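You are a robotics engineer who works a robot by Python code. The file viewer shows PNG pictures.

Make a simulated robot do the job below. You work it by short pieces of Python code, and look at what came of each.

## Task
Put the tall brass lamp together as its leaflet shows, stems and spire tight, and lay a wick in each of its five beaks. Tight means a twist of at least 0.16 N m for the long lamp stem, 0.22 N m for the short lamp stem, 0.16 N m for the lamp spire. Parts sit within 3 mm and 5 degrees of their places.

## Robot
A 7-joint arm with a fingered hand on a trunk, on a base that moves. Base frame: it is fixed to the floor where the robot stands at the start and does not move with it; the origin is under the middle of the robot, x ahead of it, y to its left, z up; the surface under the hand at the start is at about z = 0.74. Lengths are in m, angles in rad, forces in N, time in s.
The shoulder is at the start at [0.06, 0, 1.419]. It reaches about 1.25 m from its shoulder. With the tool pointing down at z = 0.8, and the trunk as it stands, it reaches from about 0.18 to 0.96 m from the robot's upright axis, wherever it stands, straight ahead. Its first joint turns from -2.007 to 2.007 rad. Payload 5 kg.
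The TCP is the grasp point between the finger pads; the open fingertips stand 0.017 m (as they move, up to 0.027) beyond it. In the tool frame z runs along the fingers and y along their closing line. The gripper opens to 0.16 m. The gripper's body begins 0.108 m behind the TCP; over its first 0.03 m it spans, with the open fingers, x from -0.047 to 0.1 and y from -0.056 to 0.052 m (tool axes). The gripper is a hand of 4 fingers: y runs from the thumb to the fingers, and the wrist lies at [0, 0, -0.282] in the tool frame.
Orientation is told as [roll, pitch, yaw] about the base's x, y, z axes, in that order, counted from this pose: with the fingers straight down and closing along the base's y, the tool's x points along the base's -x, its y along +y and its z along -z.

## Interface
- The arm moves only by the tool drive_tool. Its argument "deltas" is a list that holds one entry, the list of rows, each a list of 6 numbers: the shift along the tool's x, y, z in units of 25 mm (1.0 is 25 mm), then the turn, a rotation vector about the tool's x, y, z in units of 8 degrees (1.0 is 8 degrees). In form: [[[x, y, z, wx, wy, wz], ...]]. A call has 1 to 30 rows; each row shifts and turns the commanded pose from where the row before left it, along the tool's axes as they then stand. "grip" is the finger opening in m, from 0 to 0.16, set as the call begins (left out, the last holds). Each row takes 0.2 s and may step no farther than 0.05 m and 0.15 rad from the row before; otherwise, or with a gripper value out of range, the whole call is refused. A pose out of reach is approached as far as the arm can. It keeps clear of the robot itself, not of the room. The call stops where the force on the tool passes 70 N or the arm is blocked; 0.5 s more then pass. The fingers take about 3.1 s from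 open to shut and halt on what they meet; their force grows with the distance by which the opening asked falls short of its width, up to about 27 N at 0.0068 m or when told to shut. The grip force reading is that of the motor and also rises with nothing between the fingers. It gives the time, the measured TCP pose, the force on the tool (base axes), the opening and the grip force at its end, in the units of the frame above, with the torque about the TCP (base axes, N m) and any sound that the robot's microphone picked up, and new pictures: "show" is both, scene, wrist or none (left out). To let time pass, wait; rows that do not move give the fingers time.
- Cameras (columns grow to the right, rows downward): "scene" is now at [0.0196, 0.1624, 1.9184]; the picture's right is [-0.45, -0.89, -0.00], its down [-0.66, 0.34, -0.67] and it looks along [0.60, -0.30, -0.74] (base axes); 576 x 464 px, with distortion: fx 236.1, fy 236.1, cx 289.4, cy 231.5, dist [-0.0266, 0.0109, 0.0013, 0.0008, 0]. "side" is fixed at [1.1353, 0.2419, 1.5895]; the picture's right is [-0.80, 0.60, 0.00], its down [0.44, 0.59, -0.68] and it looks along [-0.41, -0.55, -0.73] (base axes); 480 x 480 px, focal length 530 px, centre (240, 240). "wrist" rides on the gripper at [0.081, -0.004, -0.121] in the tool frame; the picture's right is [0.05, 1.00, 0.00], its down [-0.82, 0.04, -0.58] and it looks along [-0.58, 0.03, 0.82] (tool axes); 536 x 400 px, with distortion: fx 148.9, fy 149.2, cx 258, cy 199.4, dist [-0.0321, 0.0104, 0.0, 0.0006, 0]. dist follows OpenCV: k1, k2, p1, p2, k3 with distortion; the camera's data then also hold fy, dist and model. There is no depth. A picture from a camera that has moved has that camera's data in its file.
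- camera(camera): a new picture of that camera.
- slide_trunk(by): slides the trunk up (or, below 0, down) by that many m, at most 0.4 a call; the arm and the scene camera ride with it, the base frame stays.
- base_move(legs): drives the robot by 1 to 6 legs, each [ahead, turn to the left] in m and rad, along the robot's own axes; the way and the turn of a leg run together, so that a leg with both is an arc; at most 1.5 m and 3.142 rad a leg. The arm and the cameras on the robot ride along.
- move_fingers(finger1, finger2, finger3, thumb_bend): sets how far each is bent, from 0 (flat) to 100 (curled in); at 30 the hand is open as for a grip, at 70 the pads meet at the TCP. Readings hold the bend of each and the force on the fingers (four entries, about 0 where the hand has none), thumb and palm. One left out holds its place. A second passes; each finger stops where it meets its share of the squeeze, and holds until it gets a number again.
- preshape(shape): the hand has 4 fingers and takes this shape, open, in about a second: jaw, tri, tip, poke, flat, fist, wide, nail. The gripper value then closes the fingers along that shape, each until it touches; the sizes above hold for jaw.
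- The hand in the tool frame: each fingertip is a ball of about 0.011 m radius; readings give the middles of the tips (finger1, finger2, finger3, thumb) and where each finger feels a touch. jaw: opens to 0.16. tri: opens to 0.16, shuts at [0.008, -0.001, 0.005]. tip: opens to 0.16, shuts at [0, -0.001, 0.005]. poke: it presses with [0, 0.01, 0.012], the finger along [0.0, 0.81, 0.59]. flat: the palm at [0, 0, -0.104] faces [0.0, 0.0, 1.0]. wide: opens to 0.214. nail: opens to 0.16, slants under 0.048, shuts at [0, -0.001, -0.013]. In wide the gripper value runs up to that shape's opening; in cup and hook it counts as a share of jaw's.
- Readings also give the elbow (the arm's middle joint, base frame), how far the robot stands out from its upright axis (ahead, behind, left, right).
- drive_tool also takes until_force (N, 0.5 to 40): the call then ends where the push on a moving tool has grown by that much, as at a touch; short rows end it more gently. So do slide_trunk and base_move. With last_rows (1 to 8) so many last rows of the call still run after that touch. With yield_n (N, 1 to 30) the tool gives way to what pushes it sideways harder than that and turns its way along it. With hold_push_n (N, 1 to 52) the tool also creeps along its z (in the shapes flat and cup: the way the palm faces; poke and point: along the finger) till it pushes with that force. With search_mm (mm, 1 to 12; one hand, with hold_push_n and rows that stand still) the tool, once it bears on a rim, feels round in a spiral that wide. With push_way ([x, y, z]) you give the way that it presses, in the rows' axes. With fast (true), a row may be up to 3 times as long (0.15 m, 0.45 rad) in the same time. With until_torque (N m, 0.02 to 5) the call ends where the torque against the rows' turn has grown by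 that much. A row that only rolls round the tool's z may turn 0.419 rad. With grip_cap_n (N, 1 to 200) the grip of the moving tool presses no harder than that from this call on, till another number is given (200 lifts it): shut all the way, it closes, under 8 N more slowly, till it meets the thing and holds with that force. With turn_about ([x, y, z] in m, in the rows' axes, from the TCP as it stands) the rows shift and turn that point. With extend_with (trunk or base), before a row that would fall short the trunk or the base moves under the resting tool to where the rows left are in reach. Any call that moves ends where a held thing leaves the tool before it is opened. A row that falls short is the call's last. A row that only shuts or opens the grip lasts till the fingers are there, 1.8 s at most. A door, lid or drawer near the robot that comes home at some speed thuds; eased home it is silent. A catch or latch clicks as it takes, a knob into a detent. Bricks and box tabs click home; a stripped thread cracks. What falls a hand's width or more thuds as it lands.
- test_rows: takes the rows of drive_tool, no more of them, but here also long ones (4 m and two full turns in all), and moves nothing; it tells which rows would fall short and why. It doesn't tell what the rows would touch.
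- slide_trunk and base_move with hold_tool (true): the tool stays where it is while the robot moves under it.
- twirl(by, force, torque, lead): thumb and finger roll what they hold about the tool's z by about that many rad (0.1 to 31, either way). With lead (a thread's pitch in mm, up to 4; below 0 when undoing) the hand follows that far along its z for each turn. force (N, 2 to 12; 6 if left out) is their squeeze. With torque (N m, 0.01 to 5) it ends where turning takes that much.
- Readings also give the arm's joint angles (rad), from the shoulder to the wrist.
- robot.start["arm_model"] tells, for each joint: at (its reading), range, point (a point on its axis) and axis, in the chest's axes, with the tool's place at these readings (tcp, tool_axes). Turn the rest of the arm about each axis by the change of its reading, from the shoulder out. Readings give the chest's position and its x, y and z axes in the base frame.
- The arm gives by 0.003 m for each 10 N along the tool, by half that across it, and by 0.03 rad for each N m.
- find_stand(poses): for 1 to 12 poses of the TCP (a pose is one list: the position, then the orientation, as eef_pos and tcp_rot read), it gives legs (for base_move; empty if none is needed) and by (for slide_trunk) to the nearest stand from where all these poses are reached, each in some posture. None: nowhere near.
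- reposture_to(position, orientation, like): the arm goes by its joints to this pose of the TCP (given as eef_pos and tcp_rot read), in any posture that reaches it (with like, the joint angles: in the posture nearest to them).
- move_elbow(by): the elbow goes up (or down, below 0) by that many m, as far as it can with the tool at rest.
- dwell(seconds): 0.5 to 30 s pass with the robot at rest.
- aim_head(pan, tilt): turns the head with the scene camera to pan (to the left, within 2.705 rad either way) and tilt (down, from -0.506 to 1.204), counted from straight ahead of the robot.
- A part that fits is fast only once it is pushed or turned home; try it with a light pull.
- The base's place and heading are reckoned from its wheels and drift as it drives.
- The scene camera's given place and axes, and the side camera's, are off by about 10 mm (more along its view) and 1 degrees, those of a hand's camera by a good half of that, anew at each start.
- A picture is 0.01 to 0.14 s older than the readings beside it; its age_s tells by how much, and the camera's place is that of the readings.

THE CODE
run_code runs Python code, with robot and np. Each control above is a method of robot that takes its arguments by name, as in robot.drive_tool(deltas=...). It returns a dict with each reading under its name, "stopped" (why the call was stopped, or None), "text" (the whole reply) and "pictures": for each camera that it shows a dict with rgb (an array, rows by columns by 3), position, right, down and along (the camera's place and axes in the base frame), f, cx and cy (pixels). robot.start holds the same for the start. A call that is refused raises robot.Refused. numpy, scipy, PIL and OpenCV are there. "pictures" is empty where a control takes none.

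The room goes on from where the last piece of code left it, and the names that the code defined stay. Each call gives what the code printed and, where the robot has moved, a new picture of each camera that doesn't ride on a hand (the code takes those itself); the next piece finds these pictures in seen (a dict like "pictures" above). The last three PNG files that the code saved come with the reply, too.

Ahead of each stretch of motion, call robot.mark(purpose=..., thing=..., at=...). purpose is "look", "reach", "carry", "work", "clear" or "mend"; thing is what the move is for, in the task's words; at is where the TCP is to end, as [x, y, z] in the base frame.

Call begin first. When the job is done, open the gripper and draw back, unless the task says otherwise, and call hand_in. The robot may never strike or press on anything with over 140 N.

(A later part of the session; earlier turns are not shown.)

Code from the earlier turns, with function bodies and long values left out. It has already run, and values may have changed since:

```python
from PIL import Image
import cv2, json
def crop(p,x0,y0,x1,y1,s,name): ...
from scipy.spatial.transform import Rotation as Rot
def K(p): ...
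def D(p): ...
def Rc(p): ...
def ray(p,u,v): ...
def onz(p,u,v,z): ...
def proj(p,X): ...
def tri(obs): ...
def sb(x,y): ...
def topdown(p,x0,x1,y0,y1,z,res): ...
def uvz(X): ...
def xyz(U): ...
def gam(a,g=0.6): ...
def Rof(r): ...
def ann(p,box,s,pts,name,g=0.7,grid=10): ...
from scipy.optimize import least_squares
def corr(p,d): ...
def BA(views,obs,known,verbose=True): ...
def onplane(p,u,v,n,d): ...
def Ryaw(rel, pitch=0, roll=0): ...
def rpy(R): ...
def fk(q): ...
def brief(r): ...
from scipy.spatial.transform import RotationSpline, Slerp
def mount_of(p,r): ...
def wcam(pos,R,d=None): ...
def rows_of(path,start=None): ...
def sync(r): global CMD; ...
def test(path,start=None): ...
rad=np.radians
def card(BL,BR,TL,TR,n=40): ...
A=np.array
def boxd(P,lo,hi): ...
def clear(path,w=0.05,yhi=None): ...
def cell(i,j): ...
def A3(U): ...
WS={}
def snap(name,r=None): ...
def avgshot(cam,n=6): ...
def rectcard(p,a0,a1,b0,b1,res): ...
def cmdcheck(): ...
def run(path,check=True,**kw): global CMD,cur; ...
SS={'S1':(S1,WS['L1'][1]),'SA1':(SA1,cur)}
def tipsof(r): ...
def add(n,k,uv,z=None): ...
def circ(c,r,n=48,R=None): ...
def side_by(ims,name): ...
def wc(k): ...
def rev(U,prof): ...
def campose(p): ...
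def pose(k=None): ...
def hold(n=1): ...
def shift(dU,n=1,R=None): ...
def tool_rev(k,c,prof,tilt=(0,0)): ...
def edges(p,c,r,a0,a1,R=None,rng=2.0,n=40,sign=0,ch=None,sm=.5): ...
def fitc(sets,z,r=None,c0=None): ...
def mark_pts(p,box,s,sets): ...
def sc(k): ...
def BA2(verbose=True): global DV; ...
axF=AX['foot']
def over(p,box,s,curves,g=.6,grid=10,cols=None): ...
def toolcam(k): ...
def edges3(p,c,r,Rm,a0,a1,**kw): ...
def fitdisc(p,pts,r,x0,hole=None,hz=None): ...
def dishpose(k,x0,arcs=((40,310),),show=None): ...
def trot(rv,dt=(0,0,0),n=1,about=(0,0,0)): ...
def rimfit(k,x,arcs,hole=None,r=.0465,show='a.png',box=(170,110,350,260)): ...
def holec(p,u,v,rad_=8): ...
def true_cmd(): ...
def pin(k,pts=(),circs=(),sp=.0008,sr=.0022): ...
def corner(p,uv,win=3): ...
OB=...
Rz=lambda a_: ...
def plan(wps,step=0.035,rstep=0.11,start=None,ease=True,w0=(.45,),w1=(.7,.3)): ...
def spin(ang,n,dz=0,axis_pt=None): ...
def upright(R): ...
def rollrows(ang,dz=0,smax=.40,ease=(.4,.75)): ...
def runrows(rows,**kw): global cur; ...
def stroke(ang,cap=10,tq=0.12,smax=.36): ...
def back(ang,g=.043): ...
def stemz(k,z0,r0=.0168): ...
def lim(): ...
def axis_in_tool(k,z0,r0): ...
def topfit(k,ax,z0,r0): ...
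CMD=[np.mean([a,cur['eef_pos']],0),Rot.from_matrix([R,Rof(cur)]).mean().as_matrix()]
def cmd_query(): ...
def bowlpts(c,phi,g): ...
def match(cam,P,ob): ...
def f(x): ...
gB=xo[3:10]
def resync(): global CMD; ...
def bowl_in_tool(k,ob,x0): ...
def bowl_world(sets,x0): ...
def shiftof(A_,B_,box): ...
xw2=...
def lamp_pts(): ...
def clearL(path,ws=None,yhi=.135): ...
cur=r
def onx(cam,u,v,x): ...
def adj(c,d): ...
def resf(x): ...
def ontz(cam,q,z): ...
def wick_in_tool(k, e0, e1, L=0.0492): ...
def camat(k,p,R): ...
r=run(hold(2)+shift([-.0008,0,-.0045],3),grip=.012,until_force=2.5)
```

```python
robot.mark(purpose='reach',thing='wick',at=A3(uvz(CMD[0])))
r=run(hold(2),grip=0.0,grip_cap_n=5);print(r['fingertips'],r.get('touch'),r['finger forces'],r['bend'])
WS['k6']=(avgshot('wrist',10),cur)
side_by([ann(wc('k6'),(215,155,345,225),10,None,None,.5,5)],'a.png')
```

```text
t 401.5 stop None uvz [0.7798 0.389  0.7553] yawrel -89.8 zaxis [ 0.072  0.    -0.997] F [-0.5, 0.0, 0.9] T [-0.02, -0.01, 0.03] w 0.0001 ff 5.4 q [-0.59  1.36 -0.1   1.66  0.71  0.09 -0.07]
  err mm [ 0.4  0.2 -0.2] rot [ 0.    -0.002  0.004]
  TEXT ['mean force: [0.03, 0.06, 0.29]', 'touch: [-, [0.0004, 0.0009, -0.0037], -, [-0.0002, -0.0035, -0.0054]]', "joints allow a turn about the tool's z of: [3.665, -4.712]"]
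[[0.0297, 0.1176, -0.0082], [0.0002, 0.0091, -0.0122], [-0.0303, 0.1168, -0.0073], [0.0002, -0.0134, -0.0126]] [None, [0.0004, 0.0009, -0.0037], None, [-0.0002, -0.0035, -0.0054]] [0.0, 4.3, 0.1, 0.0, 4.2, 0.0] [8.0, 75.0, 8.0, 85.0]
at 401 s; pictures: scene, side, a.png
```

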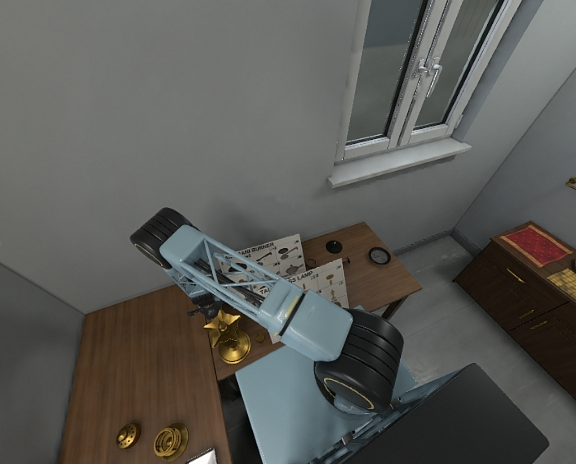

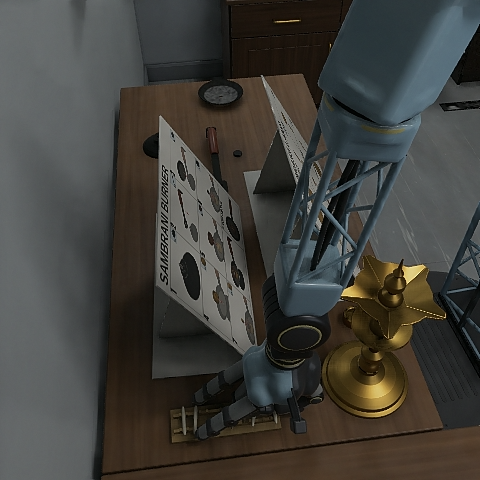

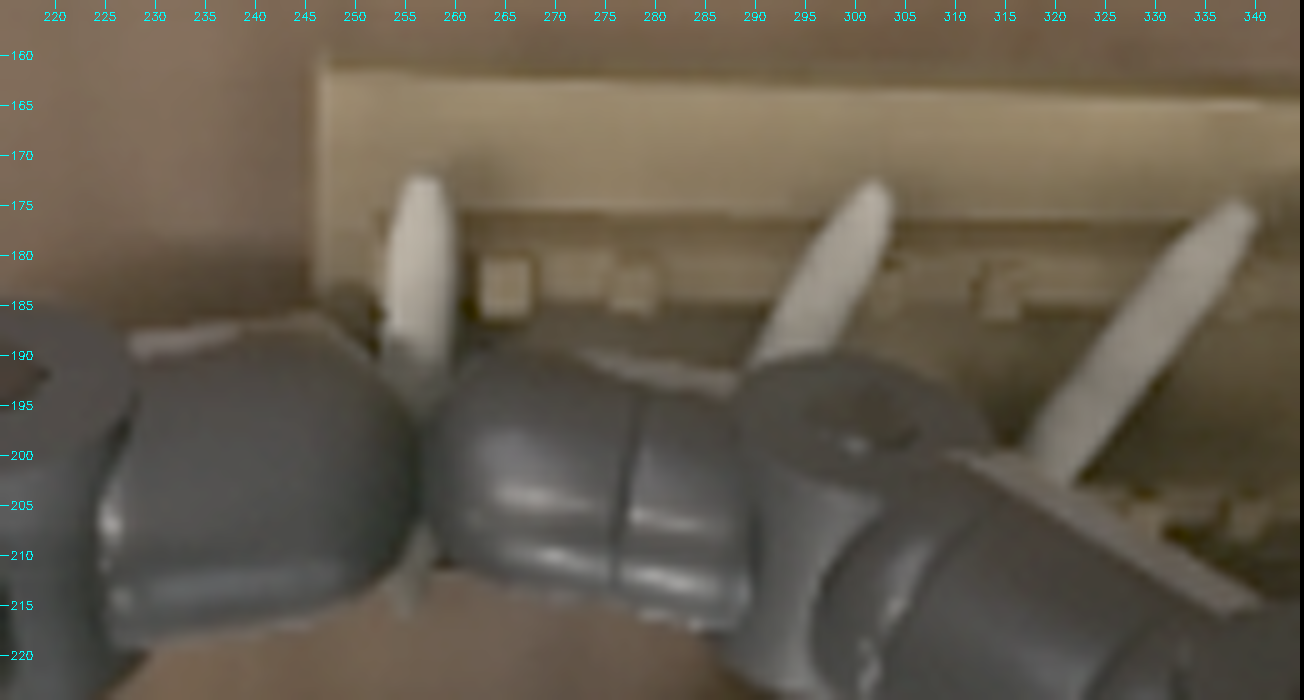

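```python
robot.mark(purpose='carry',thing='wick',at=A3(uvz(CMD[0])+[0,0,.024]))
r=run(plan([(uvz(CMD[0])+[0,0,.024],CMD[1])],step=.007));print(r['fingertips'],r.get('touch'),r['finger forces'],r['bend'])
WS['k7']=(avgshot('wrist',10),cur);SS['k7']=(avgshot('side'),cur)
side_by([ann(wc('k7'),(215,145,345,225),10,None,None,.5,5)],'a.png')
```

```text
t 402.8 stop None uvz [0.7799 0.3887 0.7789] yawrel -89.8 zaxis [ 0.072  0.002 -0.997] F [0.2, 0.7, -0.1] T [0.03, 0.03, -0.02] w 0.0001 ff 5.1 q [-0.6   1.31 -0.11  1.7   0.71  0.09 -0.07]
  err mm [ 0.6 -0.1 -0.6] rot [ 0.002 -0.002  0.004]
  TEXT ['touch: [-, [0.0004, 0.0011, -0.0036], -, [-0.0002, -0.0043, -0.0044]]', "joints allow a turn about the tool's z of: [3.491, -4.712]"]
[[0.0296, 0.1071, -0.0007], [0.0002, 0.0091, -0.0122], [-0.0296, 0.1, 0.0024], [0.0002, -0.0134, -0.0126]] [None, [0.0004, 0.0011, -0.0036], None, [-0.0002, -0.0043, -0.0044]] [0.1, 4.1, 0.0, 0.1, 4.4, 0.0] [16.0, 75.0, 23.0, 85.0]
at 403 s; pictures: scene, side, a.png
```

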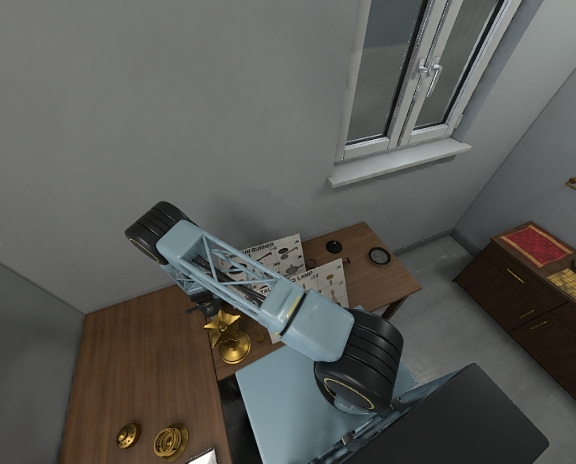

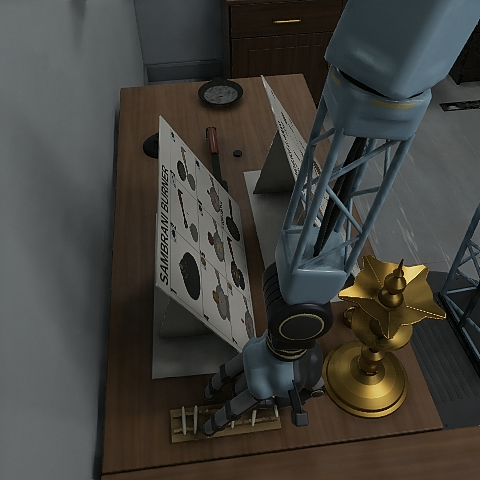

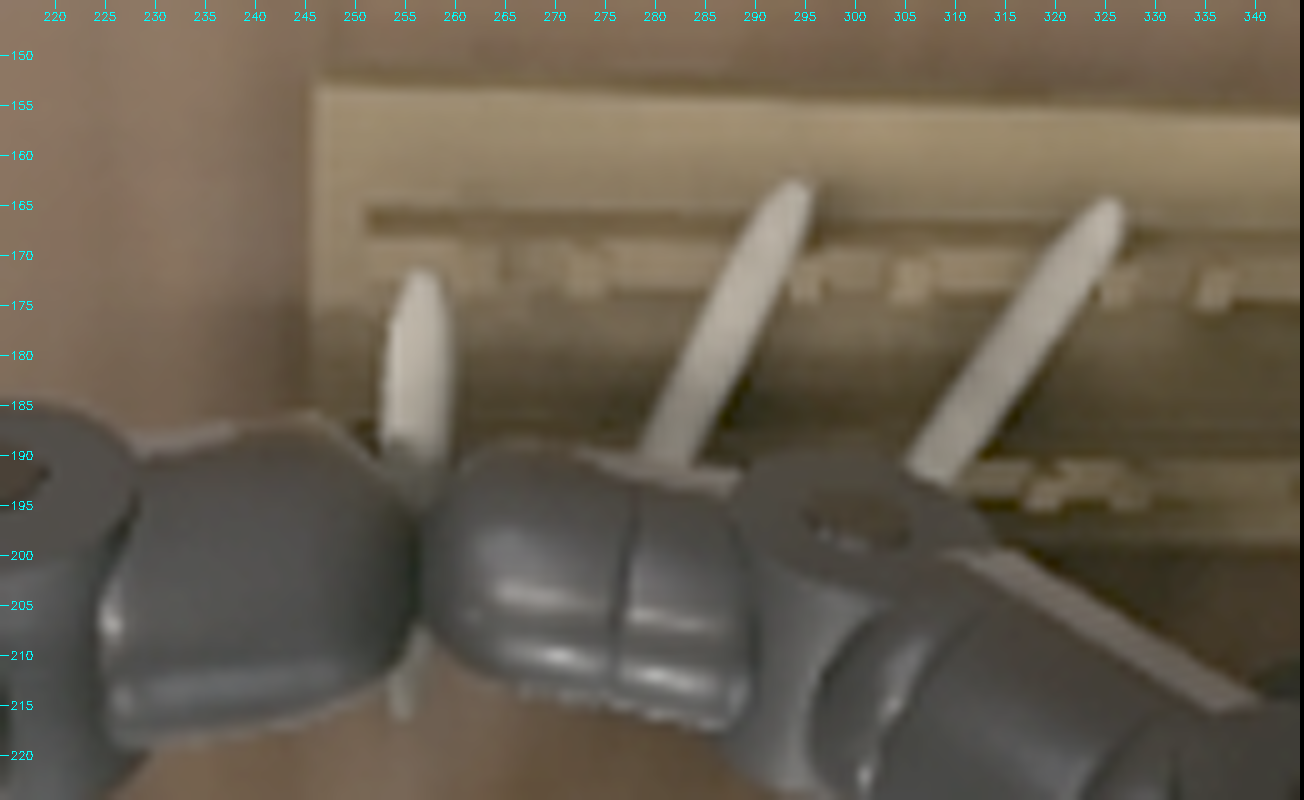

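```python
P0,P1=wick_in_tool('k7',(254.6,216.5),(256.5,171.3))
wT=(P0+P1)/2;wT[2]=-.0045
x=np.array(xw2)
xw2=bowl_world([(sc('k1'),{'t':[(445.3,317),(388.2,338.5),(426.3,266.5),(365,255.5)],'p':[(405.8,305.8),(389,310.8),(374,298.3)],'n':[(426,316),(401.3,324.3),(378,320.5),(432.5,300)]})],x)
PHI=np.degrees(xw2[5]);print(PHI)
def place_pose(phi,inward,wT,tilt=10,z=.9975,r=.0565,roll=0,ax=None):
    ax=axF if ax is None else ax
    a_=rad(phi);e=A([np.cos(a_),np.sin(a_),0]);t=rad(tilt)
    R=Ryaw(a_ if inward else a_-np.pi)
    R=Rot.from_rotvec(xyz(np.cross(e,[0,0,1]))*t).as_matrix()@R@Rot.from_rotvec([rad(roll),0,0]).as_matrix()
    c=A([ax[0],ax[1],z])+r*e
    return c-uvz(R@wT),R
pp,Rp=place_pose(PHI+72,True,wT);print(pp,uvz(Rp.T).T.round(3) if 0 else uvz(Rp[:,0]),uvz(Rp[:,2]))
def Rmid(Ra,Rb,f): return Slerp([0,1],Rot.from_matrix([Ra,Rb]))(f).as_matrix()
Ra=CMD[1].copy();pa=uvz(CMD[0])
hov=pp+[0,0,.022]
path=plan([(pa+[.004,0,.07],Ryaw(rad(-90),rad(1))),([.778,.388,.99],Ryaw(rad(-94))),([.72,.372,1.09],Ryaw(rad(-108))),([.63,.342,1.115],Rmid(Ryaw(rad(-108)),Rp,.55)),([hov[0]+.008,hov[1]+.004,1.085],Rmid(Ryaw(rad(-108)),Rp,.95)),(hov,Rp)],step=.03,rstep=.1)
print(len(path));clear(path,.0,yhi=.125);clearL(path,yhi=.125);print(robot.test_rows(deltas=[rows_of(path)])['text'])
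print(np.array([uvz(p) for p,_ in path]).round(3))
```

```text
ends mm [-24.6  -1.6  -3.8] [24.6 -2.  -3.8] centre [ 0.  -1.8 -3.8]
bowl base [0.6042 0.3427 0.9666] deg [ -0.4   0.7 139.5] 0.45
139.51664370664835
[0.5589 0.3142 0.9931] [ 0.8395  0.5148 -0.1736] [-0.148  -0.0908 -0.9848]
22
leaflet mm [ 44  44  45  45  44  42  41  44  58  81 108 132 148 132 116 108 105  96  81  68  61  59] wall min 167
lamp mm [19 27 35 35 41 41 41 39 41 55 61 51 48 45 43 41 32 21 11 10  6  1]
every row is in reach
fingertips at the last pose, as now bent (base frame): [[0.675, -0.109, 1.011], [0.644, -0.012, 1.027], [0.615, -0.104, 1.018], [0.644, 0.01, 1.029]]
[[0.78  0.389 0.793]
 [0.783 0.389 0.823]
 [0.783 0.389 0.852]
 [0.783 0.389 0.882]
 [0.782 0.389 0.912]
 [0.781 0.388 0.942]
 [0.779 0.388 0.971]
 [0.776 0.388 1.001]
 [0.767 0.385 1.029]
 [0.753 0.381 1.055]
 [0.735 0.376 1.078]
 [0.714 0.37  1.093]
 [0.693 0.363 1.102]
 [0.669 0.356 1.11 ]
 [0.646 0.348 1.114]
 [0.623 0.339 1.115]
 [0.597 0.33  1.107]
 [0.574 0.321 1.094]
 [0.564 0.317 1.074]
 [0.56  0.315 1.045]
 [0.559 0.314 1.024]
 [0.559 0.314 1.015]]
at 403 s; pictures: scene, side
```

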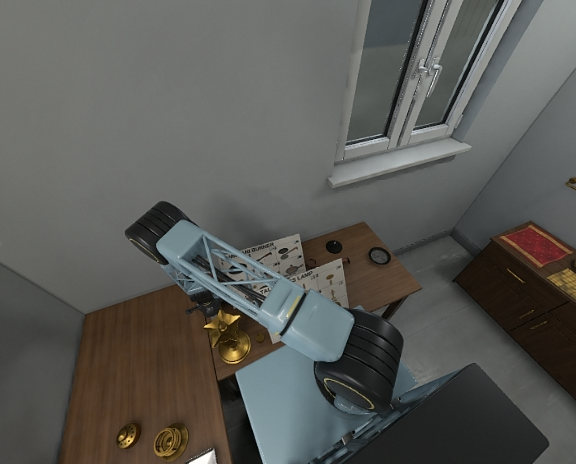

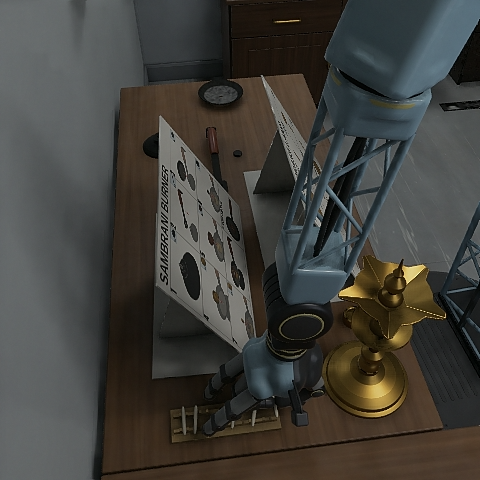

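```python
def segd(Q,a,b):
    a,b=A(a),A(b);t=np.clip((Q-a)@(b-a)/((b-a)@(b-a)),0,1);return np.linalg.norm(Q-a-t[:,None]*(b-a),axis=1).min()
def handd(Q,g=0.):
    h=g/2;d=[boxd(Q,A([-.05,-.056,-.167]),A([.05,.056,-.104])),boxd(Q,A([.05,-.025,-.141]),A([.1,.02,-.101])),segd(Q,(0,0,-.2),(0,0,-.34))-.055]
    ch=[([(0,.04,-.11),(0,.064+h/2,-.05),(0,.034+h,-.0195),(0,.009+h,-.012)],.0125),([(0,-.04,-.11),(0,-.068-h/2,-.05),(0,-.0365-h,-.0195),(0,-.0134-h,-.0126)],.0135)]
    for x in (-.03,.03):
        ch+=[([(x,.04,-.11),(x,.08,-.055),(x,.093,.005)],.012),([(x,.04,-.11),(x,.125,-.014)],.012)]
    for c,r_ in ch: d.append(min(segd(Q,c[i],c[i+1]) for i in range(len(c)-1))-r_)
    return min(d)
def lamp_pts():
    P=[]
    for r_,z_ in [(.075,.75),(.02,.80),(.02,.85),(.058,.895),(.058,.905),(.02,.94),(.018,.98),(.016,1.006),(.012,1.02),(.007,1.03),(.003,1.046),(.001,1.062)]:
        a_=np.linspace(0,2*np.pi,36,endpoint=False);P.append(np.c_[axF[0]+r_*np.cos(a_),axF[1]+r_*np.sin(a_),np.full(36,z_)])
    for k in range(5):
        a_=rad(PHI)+k*2*np.pi/5;e=A([np.cos(a_),np.sin(a_)]);n=A([-e[1],e[0]])
        for s_ in (-1,1):
            for f in np.linspace(0,1,8):
                P.append([[*(A(axF[:2])+e*(.0534+f*.0236)+s_*n*(.0158-f*.011)),.991]])
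                b_=a_+s_*rad(16.5+19.5*f);P.append([[axF[0]+.0557*np.cos(b_),axF[1]+.0557*np.sin(b_),.991]])
        for r_ in (.072,.081): P.append([[*(A(axF[:2])+e*r_),.9935]])
    return np.vstack(P)
LP=lamp_pts()
def clearL(path,g=0.):
    print('lamp mm',(A([handd((xyz(LP)-p)@R,g) for p,R in path])*1000).round().astype(int))
clearL(path);clearL([(xyz(pp),Rp)]);clearL([(xyz(pp),Rp)],.01)
robot.mark(purpose='carry',thing='wick',at=A3(pp))
r=run(path);print(r['fingertips'],r.get('touch'),r['finger forces'],r['bend'])
WS['k8']=(avgshot('wrist',10),cur);SS['k8']=(avgshot('side'),cur);pose('k8')
Pb=bowlpts((axF[0],axF[1],.9705),rad(PHI),gB)
side_by([over(camat('k8',*CMD),(165,115,355,275),7,[xyz(A(list(Pb.values())))])],'a.png')
side_by([ann(sc('k8'),(330,200,480,350),6,None,None,.6,10)],'b.png')
```

```text
lamp mm [40 33 37 37 42 42 49 63 73 86 88 82 73 66 58 52 47 47 42 33 15  9]
lamp mm [1]
lamp mm [1]
t 407.6 stop None uvz [0.5588 0.3152 1.0158] yawrel -148.3 zaxis [-0.149 -0.093 -0.984] F [0.0, 0.3, -0.6] T [0.04, 0.01, 0.05] w 0.0001 ff 4.9 q [-1.02  0.83 -0.44  2.33  1.05  0.41  0.72]
  err mm [-0.   1.   0.7] rot [-0.002  0.002  0.004]
  TEXT ['touch: [-, [-0.0003, 0.0014, -0.0041], -, [0.0001, -0.0042, -0.0042]]', "joints allow a turn about the tool's z of: [2.443, -5.934]"]
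[[0.0296, 0.1071, -0.0007], [0.0002, 0.0091, -0.0122], [-0.0296, 0.1, 0.0024], [0.0002, -0.0134, -0.0126]] [None, [-0.0003, 0.0014, -0.0041], None, [0.0001, -0.0042, -0.0042]] [0.0, 4.3, 0.1, 0.0, 4.3, 0.1] [16.0, 75.0, 23.0, 85.0]
campose [0.5582 0.3151 1.0158] z [-0.1459 -0.0963 -0.9846] vs CMD [-0.6  0.9  0.8] [-0.005  -0.0018  0.0041]
at 408 s; pictures: scene, side, a.png, b.png
```

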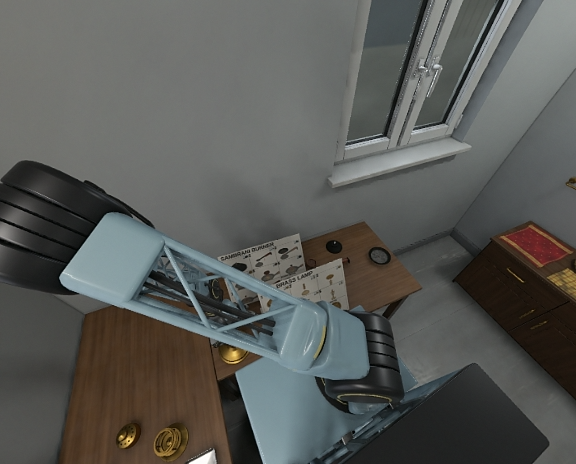

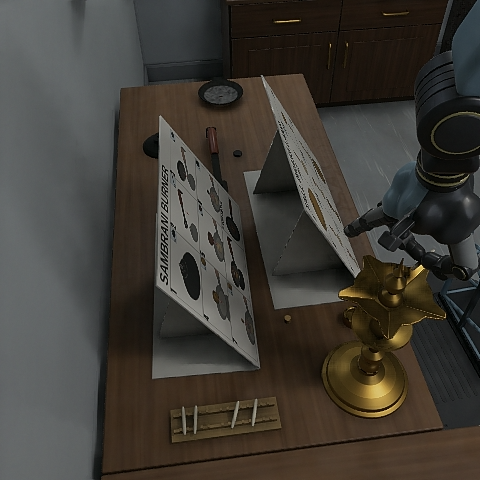

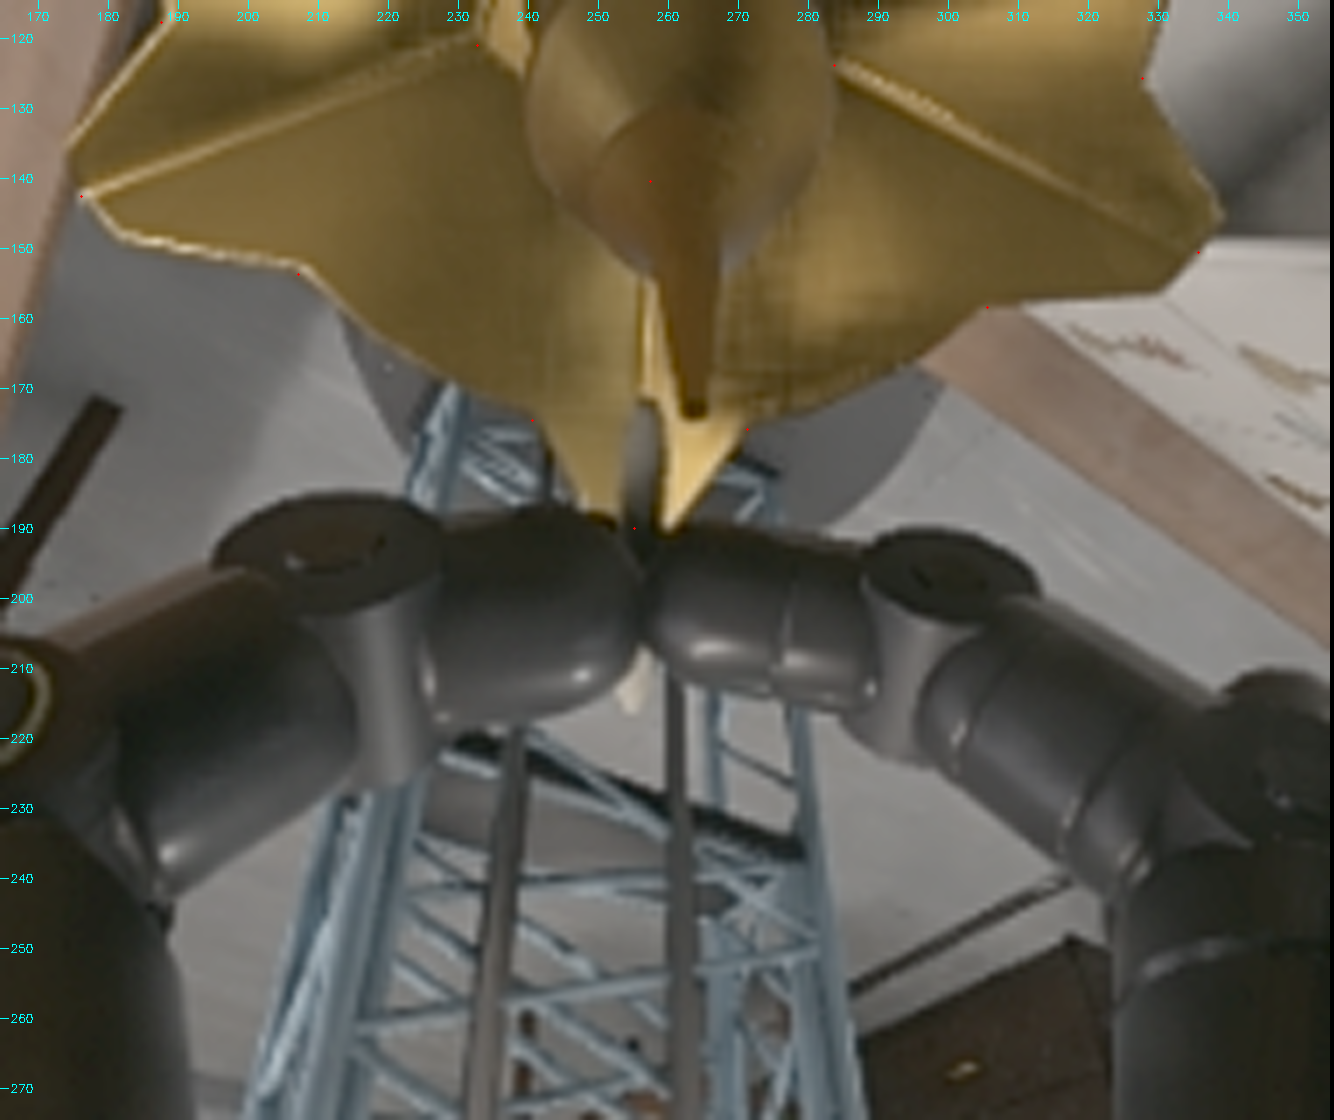

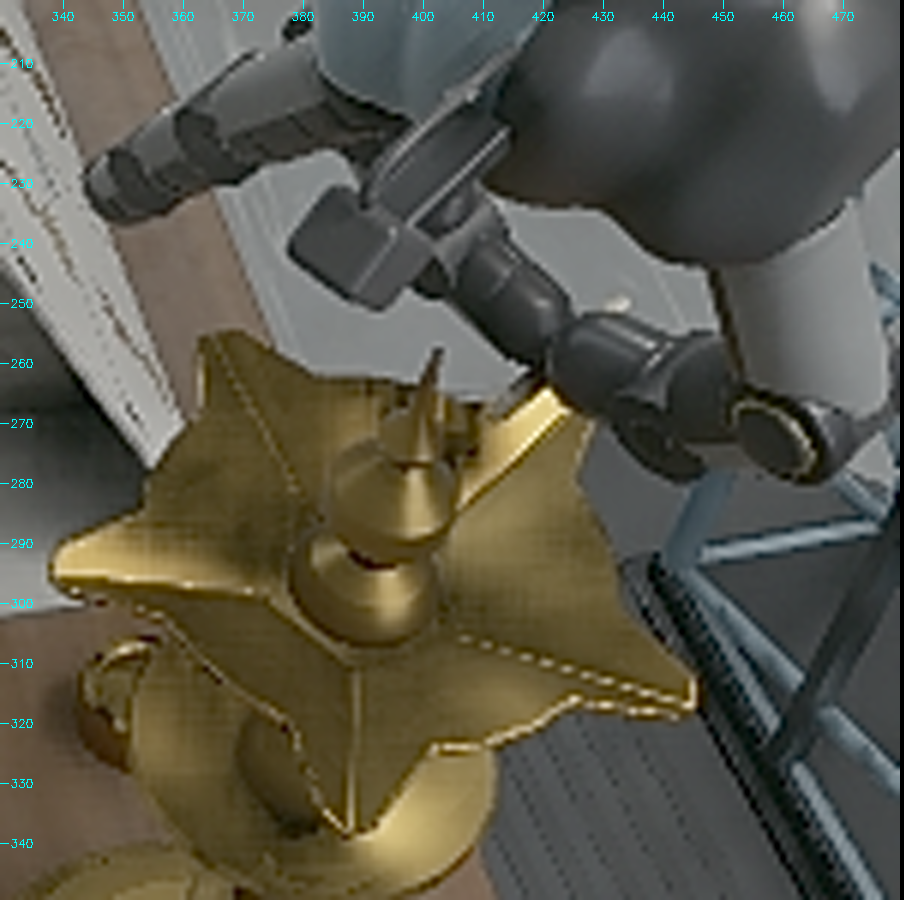

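```python
cam=camat('k8',*CMD)
def bowl_fit4(cam,ob,x0):
    P0_=bowlpts((0,0,0),0,gB);names=list(P0_);X=A([P0_[n] for n in names])
    tf=lambda x: xyz(x[:3]+X@Rz(x[3]).T)
    uv=proj(cam,tf(A(x0)));idx=[];tg=[]
    for kind,l in ob.items():
        ii=[i for i,n in enumerate(names) if n[0] in {'n':'ab'}.get(kind,kind)]
        for q in l: idx.append(ii[np.linalg.norm(uv[ii]-q,axis=1).argmin()]);tg.append(q)
    s=least_squares(lambda x:(proj(cam,tf(x))[idx]-A(tg)).ravel(),x0,loss='soft_l1',f_scale=.5,x_scale=[.001]*3+[.02])
    print('bowl',s.x[:3].round(4),np.degrees(s.x[3]).round(1),s.fun.round(1));return s.x
xq=bowl_fit4(cam,{'t':[(176.8,142.3),(335.5,151)],'n':[(207.7,152.8),(305.7,158.3),(241,174.8),(271.5,175.3),(328,127)]},[axF[0],axF[1],.9705,rad(PHI)])
e=A([np.cos(rad(PHI+72)),np.sin(rad(PHI+72))]);d=xq[:2]-A(axF[:2]);print('radial,tangential mm',d@e*1000,d@A([-e[1],e[0]])*1000)
side_by([over(cam,(140,20,380,200),5,[xyz(A(list(bowlpts(xq[:3],xq[3],gB).values())))])],'a.png')
```

```text
bowl [0.6069 0.345  0.9698] 139.1 [ 0.1 -0.3  0.1  0.1  0.1  0.5  0.   0.4 -0.2 -0.5 -0.1  0.5 -0.1 -0.7]
radial,tangential mm 0.30667608910605504 0.6385966403016965
at 408 s; pictures: a.png
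```

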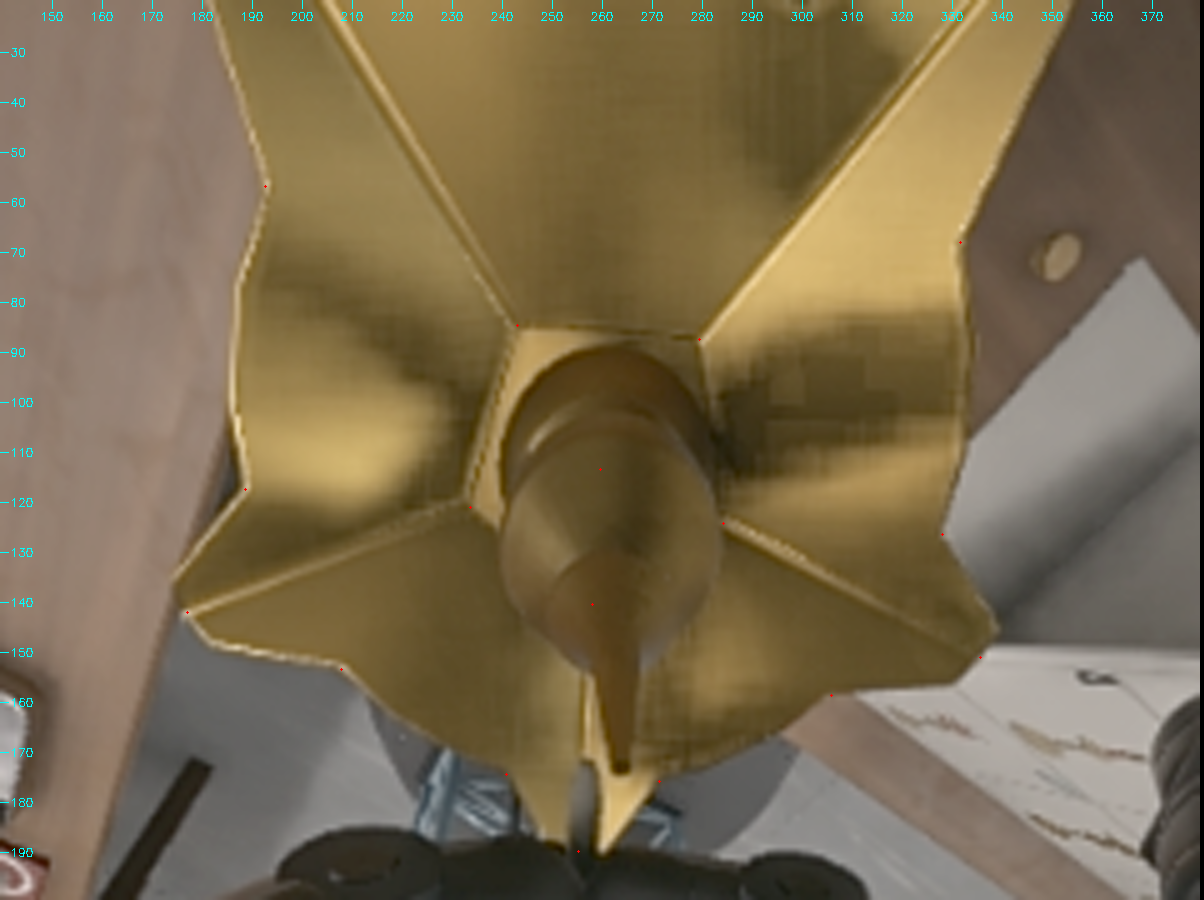

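```python
PHI=139.3
pp,Rp=place_pose(PHI+72,True,wT,z=.9958,ax=xq[:2])
robot.mark(purpose='carry',thing='wick',at=A3(pp))
r=run(plan([(pp,Rp)],step=.005),until_force=2.5);print(r['fingertips'],r.get('touch'),r['finger forces'],r['bend'])
WS['k9']=(avgshot('wrist',8),cur);SS['k9']=(avgshot('side'),cur)
side_by([over(camat('k9',*CMD),(200,150,320,240),7,[xyz(A(list(bowlpts(xq[:3],xq[3],gB).values())))]),ann(sc('k9'),(380,230,470,310),7,None,None,.6,10)],'a.png')
```

```text
t 409.5 stop None uvz [0.5597 0.3139 0.9904] yawrel -148.9 zaxis [-0.148 -0.09  -0.985] F [0.9, 0.2, 0.1] T [0.01, 0.0, 0.0] w 0.0001 ff 5.4 q [-0.97  0.88 -0.39  2.31  1.11  0.37  0.67]
  err mm [ 0.9  0.2 -1. ] rot [ 0.    -0.    -0.003]
  TEXT ['touch: [-, [-0.0008, 0.0002, -0.0032], -, [-0.0004, -0.0046, -0.0039]]', "joints allow a turn about the tool's z of: [2.443, -5.934]"]
[[0.0296, 0.1071, -0.0007], [0.0002, 0.0091, -0.0122], [-0.0296, 0.1, 0.0024], [0.0002, -0.0134, -0.0126]] [None, [-0.0008, 0.0002, -0.0032], None, [-0.0004, -0.0046, -0.0039]] [0.0, 4.3, 0.0, 0.0, 4.2, 0.0] [16.0, 75.0, 23.0, 85.0]
at 410 s; pictures: scene, side, a.png
```

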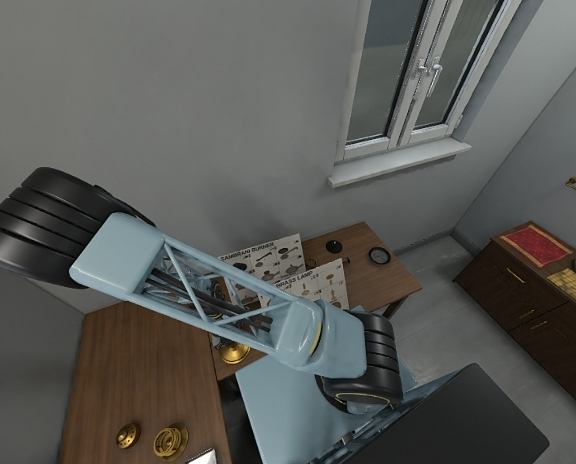

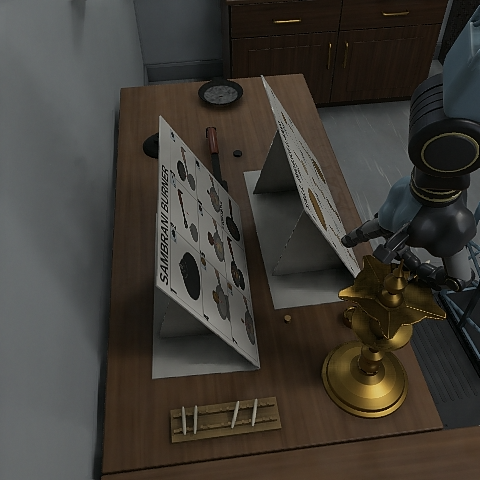

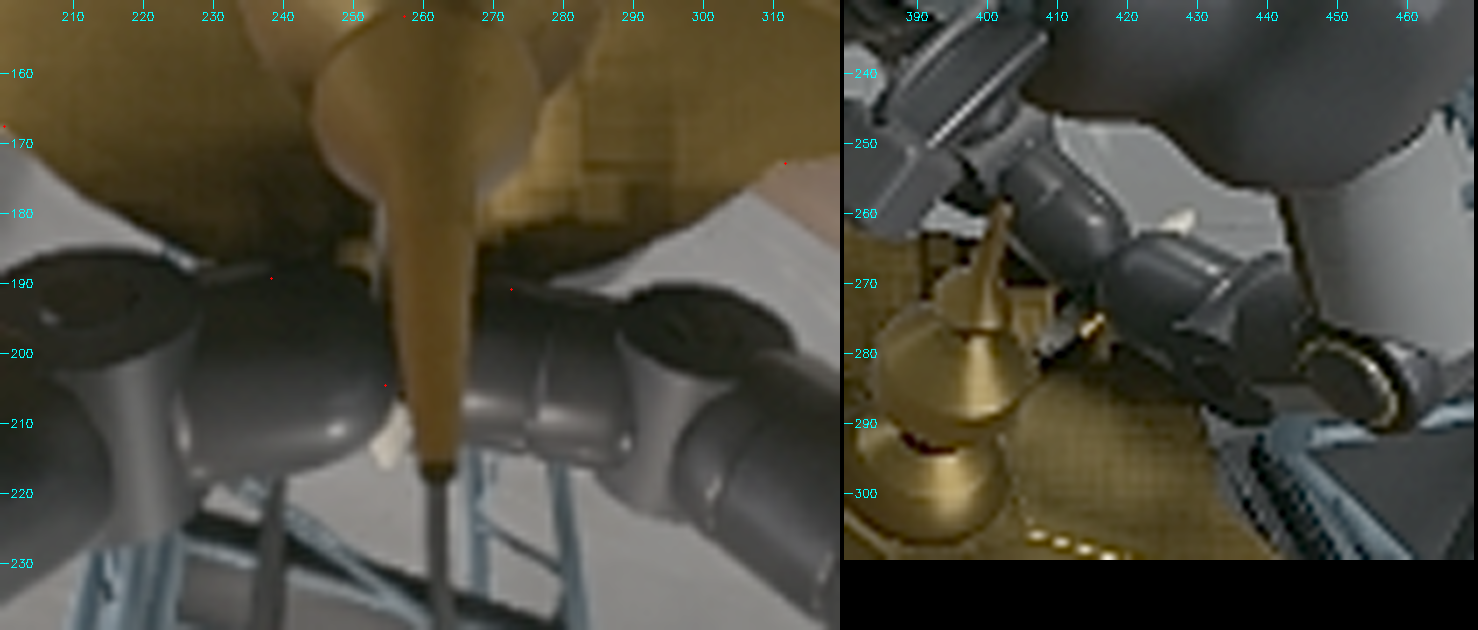

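```python
up=uvz(CMD[0])+[0,0,.06]
robot.mark(purpose='clear',thing='wick',at=A3(up))
r=run(hold(4)+plan([(up,CMD[1])],step=.018),grip=.012);print(r['fingertips'],r.get('touch'),r['finger forces'],r['bend'])
WS['k10']=(avgshot('wrist',8),cur);SS['k10']=(avgshot('side'),cur)
def wickpts(phi,ax=None,r0=.0327,r1=.0803,zb=.9700):
    ax=axF if ax is None else ax;e=A([np.cos(rad(phi)),np.sin(rad(phi))])
    return xyz(A([[*(A(ax[:2])+e*r_),zb+.0039+(r_-.0241)*.2457+.003] for r_ in (r0,r1)]))
side_by([over(camat('k10',*CMD),(200,110,320,215),7,[wickpts(PHI+72,xq)]),over(sc('k10'),(370,230,460,320),8,[wickpts(PHI+72,xq)])],'a.png')
```

```text
t 412.6 stop None uvz [0.5594 0.3136 1.0498] yawrel -148.9 zaxis [-0.148 -0.09  -0.985] F [0.1, 0.3, -0.2] T [0.01, -0.01, -0.02] w 0.0118 ff 0.1 q [-1.09  0.77 -0.53  2.35  0.98  0.47  0.79]
  err mm [ 0.6 -0.1 -1.6] rot [ 0.    -0.    -0.003]
  TEXT ["joints allow a turn about the tool's z of: [2.443, -5.76]"]
[[0.03, 0.1255, -0.0153], [-0.0007, 0.0177, -0.0111], [-0.0303, 0.1242, -0.014], [-0.0003, -0.02, -0.0145]] None [0.1, 0.0, 0.1, 0.1, 0.1, 0.1] [2.0, 72.0, 2.0, 58.0]
at 413 s; pictures: scene, side, a.png
```

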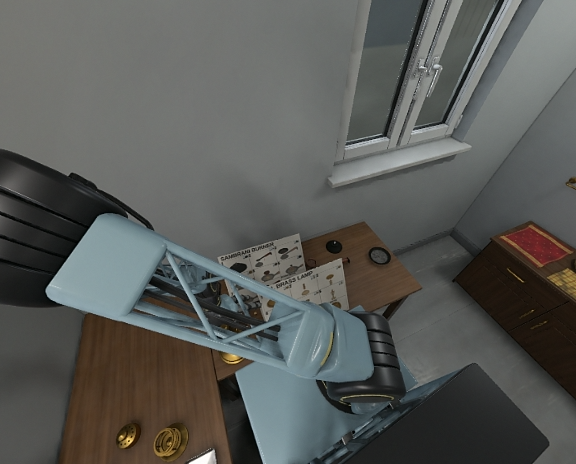

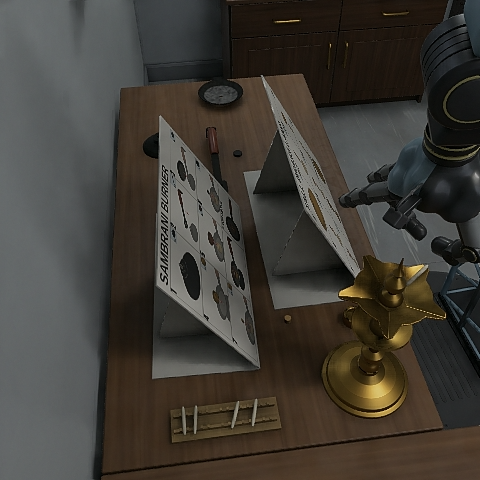

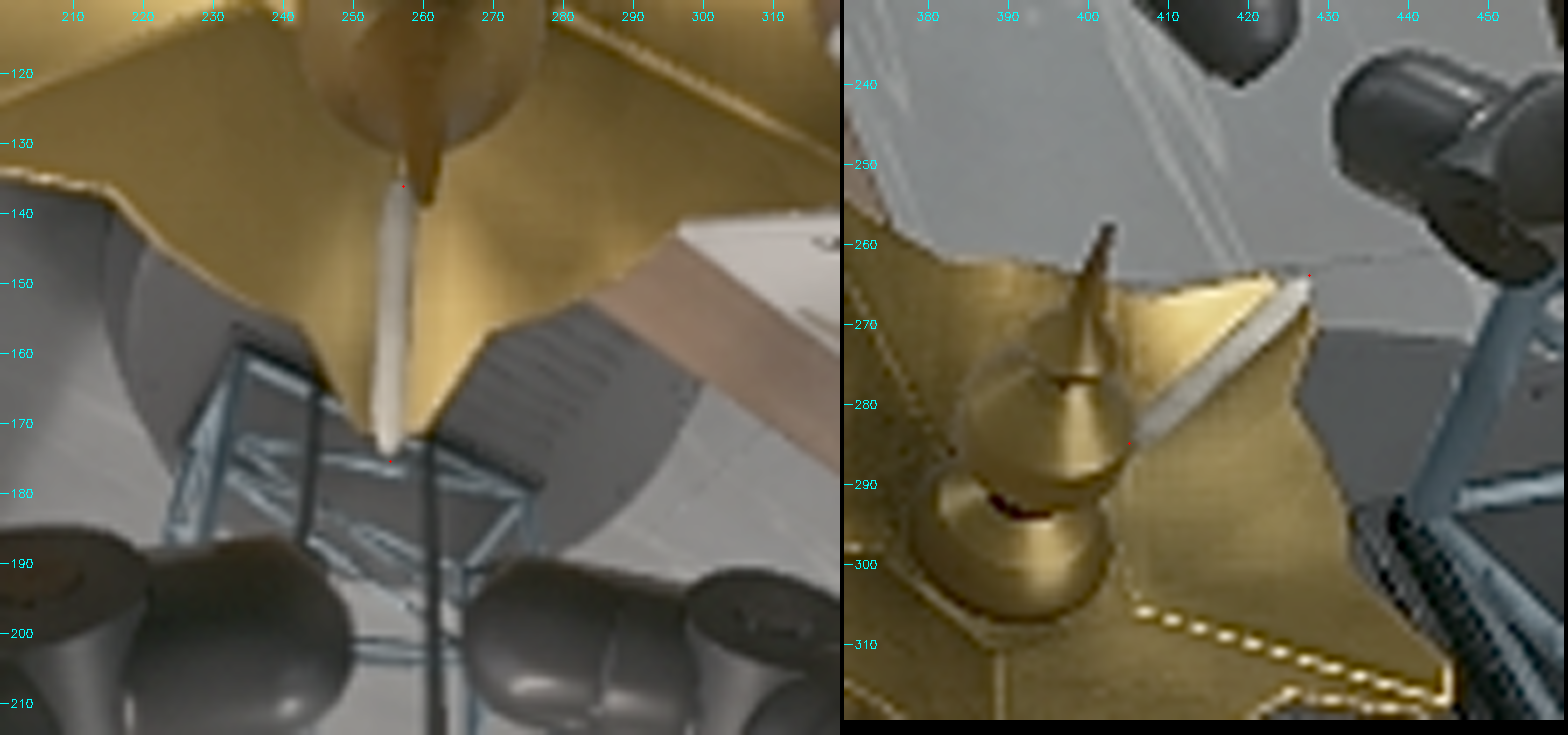

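```python
import glob,os
print(sorted(glob.glob('*.png')))
side_by([WS[k][0]['rgb'] for k in ('L1','L2','L3')],'a.png')
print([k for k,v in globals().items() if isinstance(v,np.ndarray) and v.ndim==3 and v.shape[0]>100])
```

```text
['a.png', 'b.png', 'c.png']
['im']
at 413 s; pictures: a.png
```

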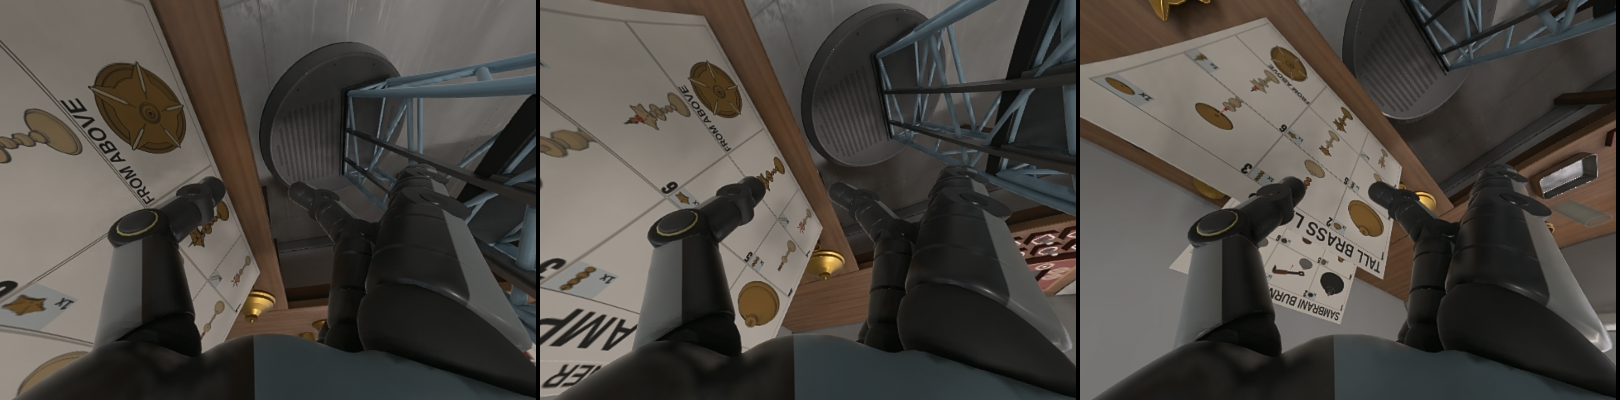

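```python
camL=wc('L1')
Ob=OB[(OB[:,0]<.72)&(OB[:,1]<.2)]
c_=Ob.mean(0);U_,S_,V_=np.linalg.svd(Ob-c_);nL=V_[2];print(nL,S_)
d=ray(camL,140,108);o=A(camL['position']);nW=xyz(nL);cW=xyz(c_);C0=o+d*((cW-o)@nW)/(d@nW);print(uvz(C0))
e1=np.cross([0,0,1],nW);e1/=np.linalg.norm(e1);e2=np.cross(nW,e1)
N=1000;hs=.052
gx,gy=np.meshgrid(np.linspace(-hs,hs,N),np.linspace(hs,-hs,N))
uv=proj(camL,(C0+gx[...,None]*e1+gy[...,None]*e2).reshape(-1,3)).reshape(N,N,2).astype(np.float32)
imL=cv2.remap(gam(camL['rgb'],.7),uv[...,0],uv[...,1],cv2.INTER_LANCZOS4)
Image.fromarray(ann(imL,(0,0,N,N),1,None,None,1,50)).save('a.png')
```

```text
[ 0.8657  0.0112 -0.5005] [9.7802 7.0229 0.0059]
[ 0.5769 -0.1734  0.7857]
at 413 s; pictures: a.png
```

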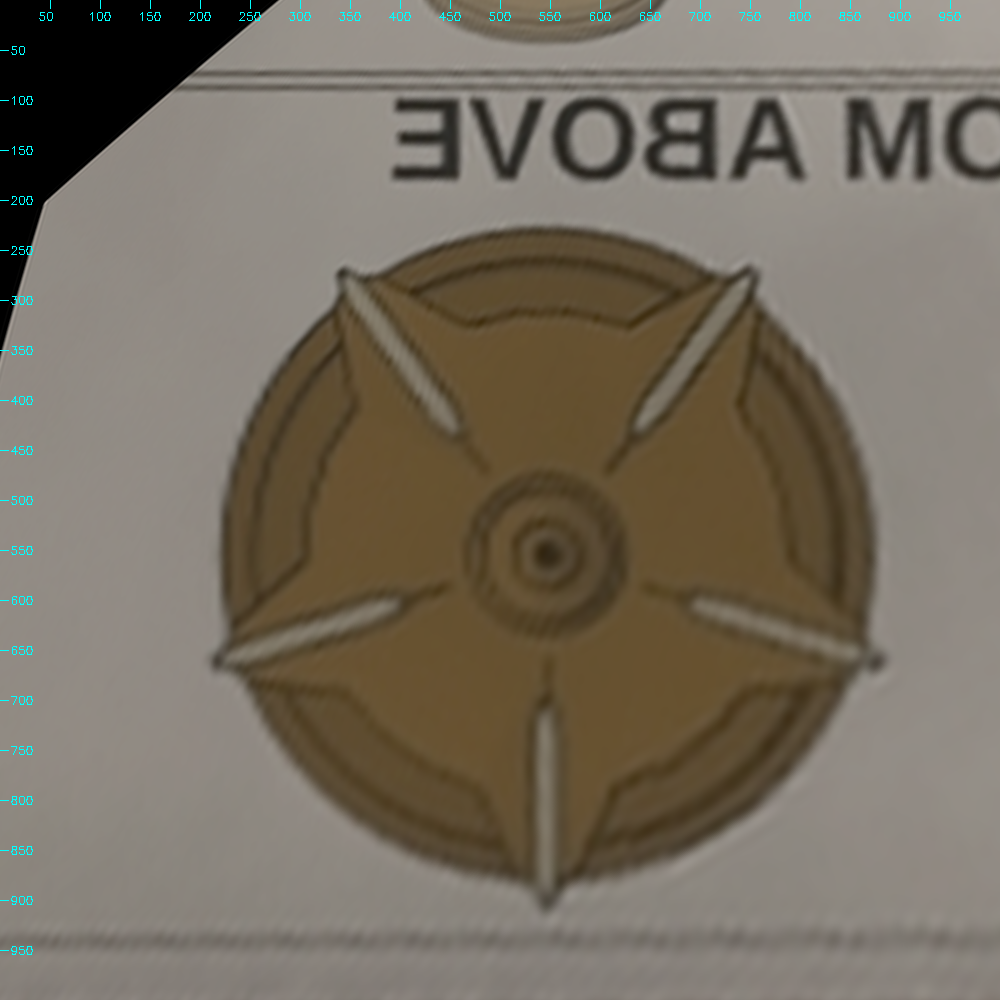

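```python
cam=camat('k10',*CMD)
side_by([over(cam,(170,30,345,190),6,[xyz(A(list(bowlpts(xq[:3],xq[3],gB).values())))]),ann(cam,(243,125,273,182),16,None,None,.7,5)],'a.png')
```

```text
at 413 s; pictures: a.png
```

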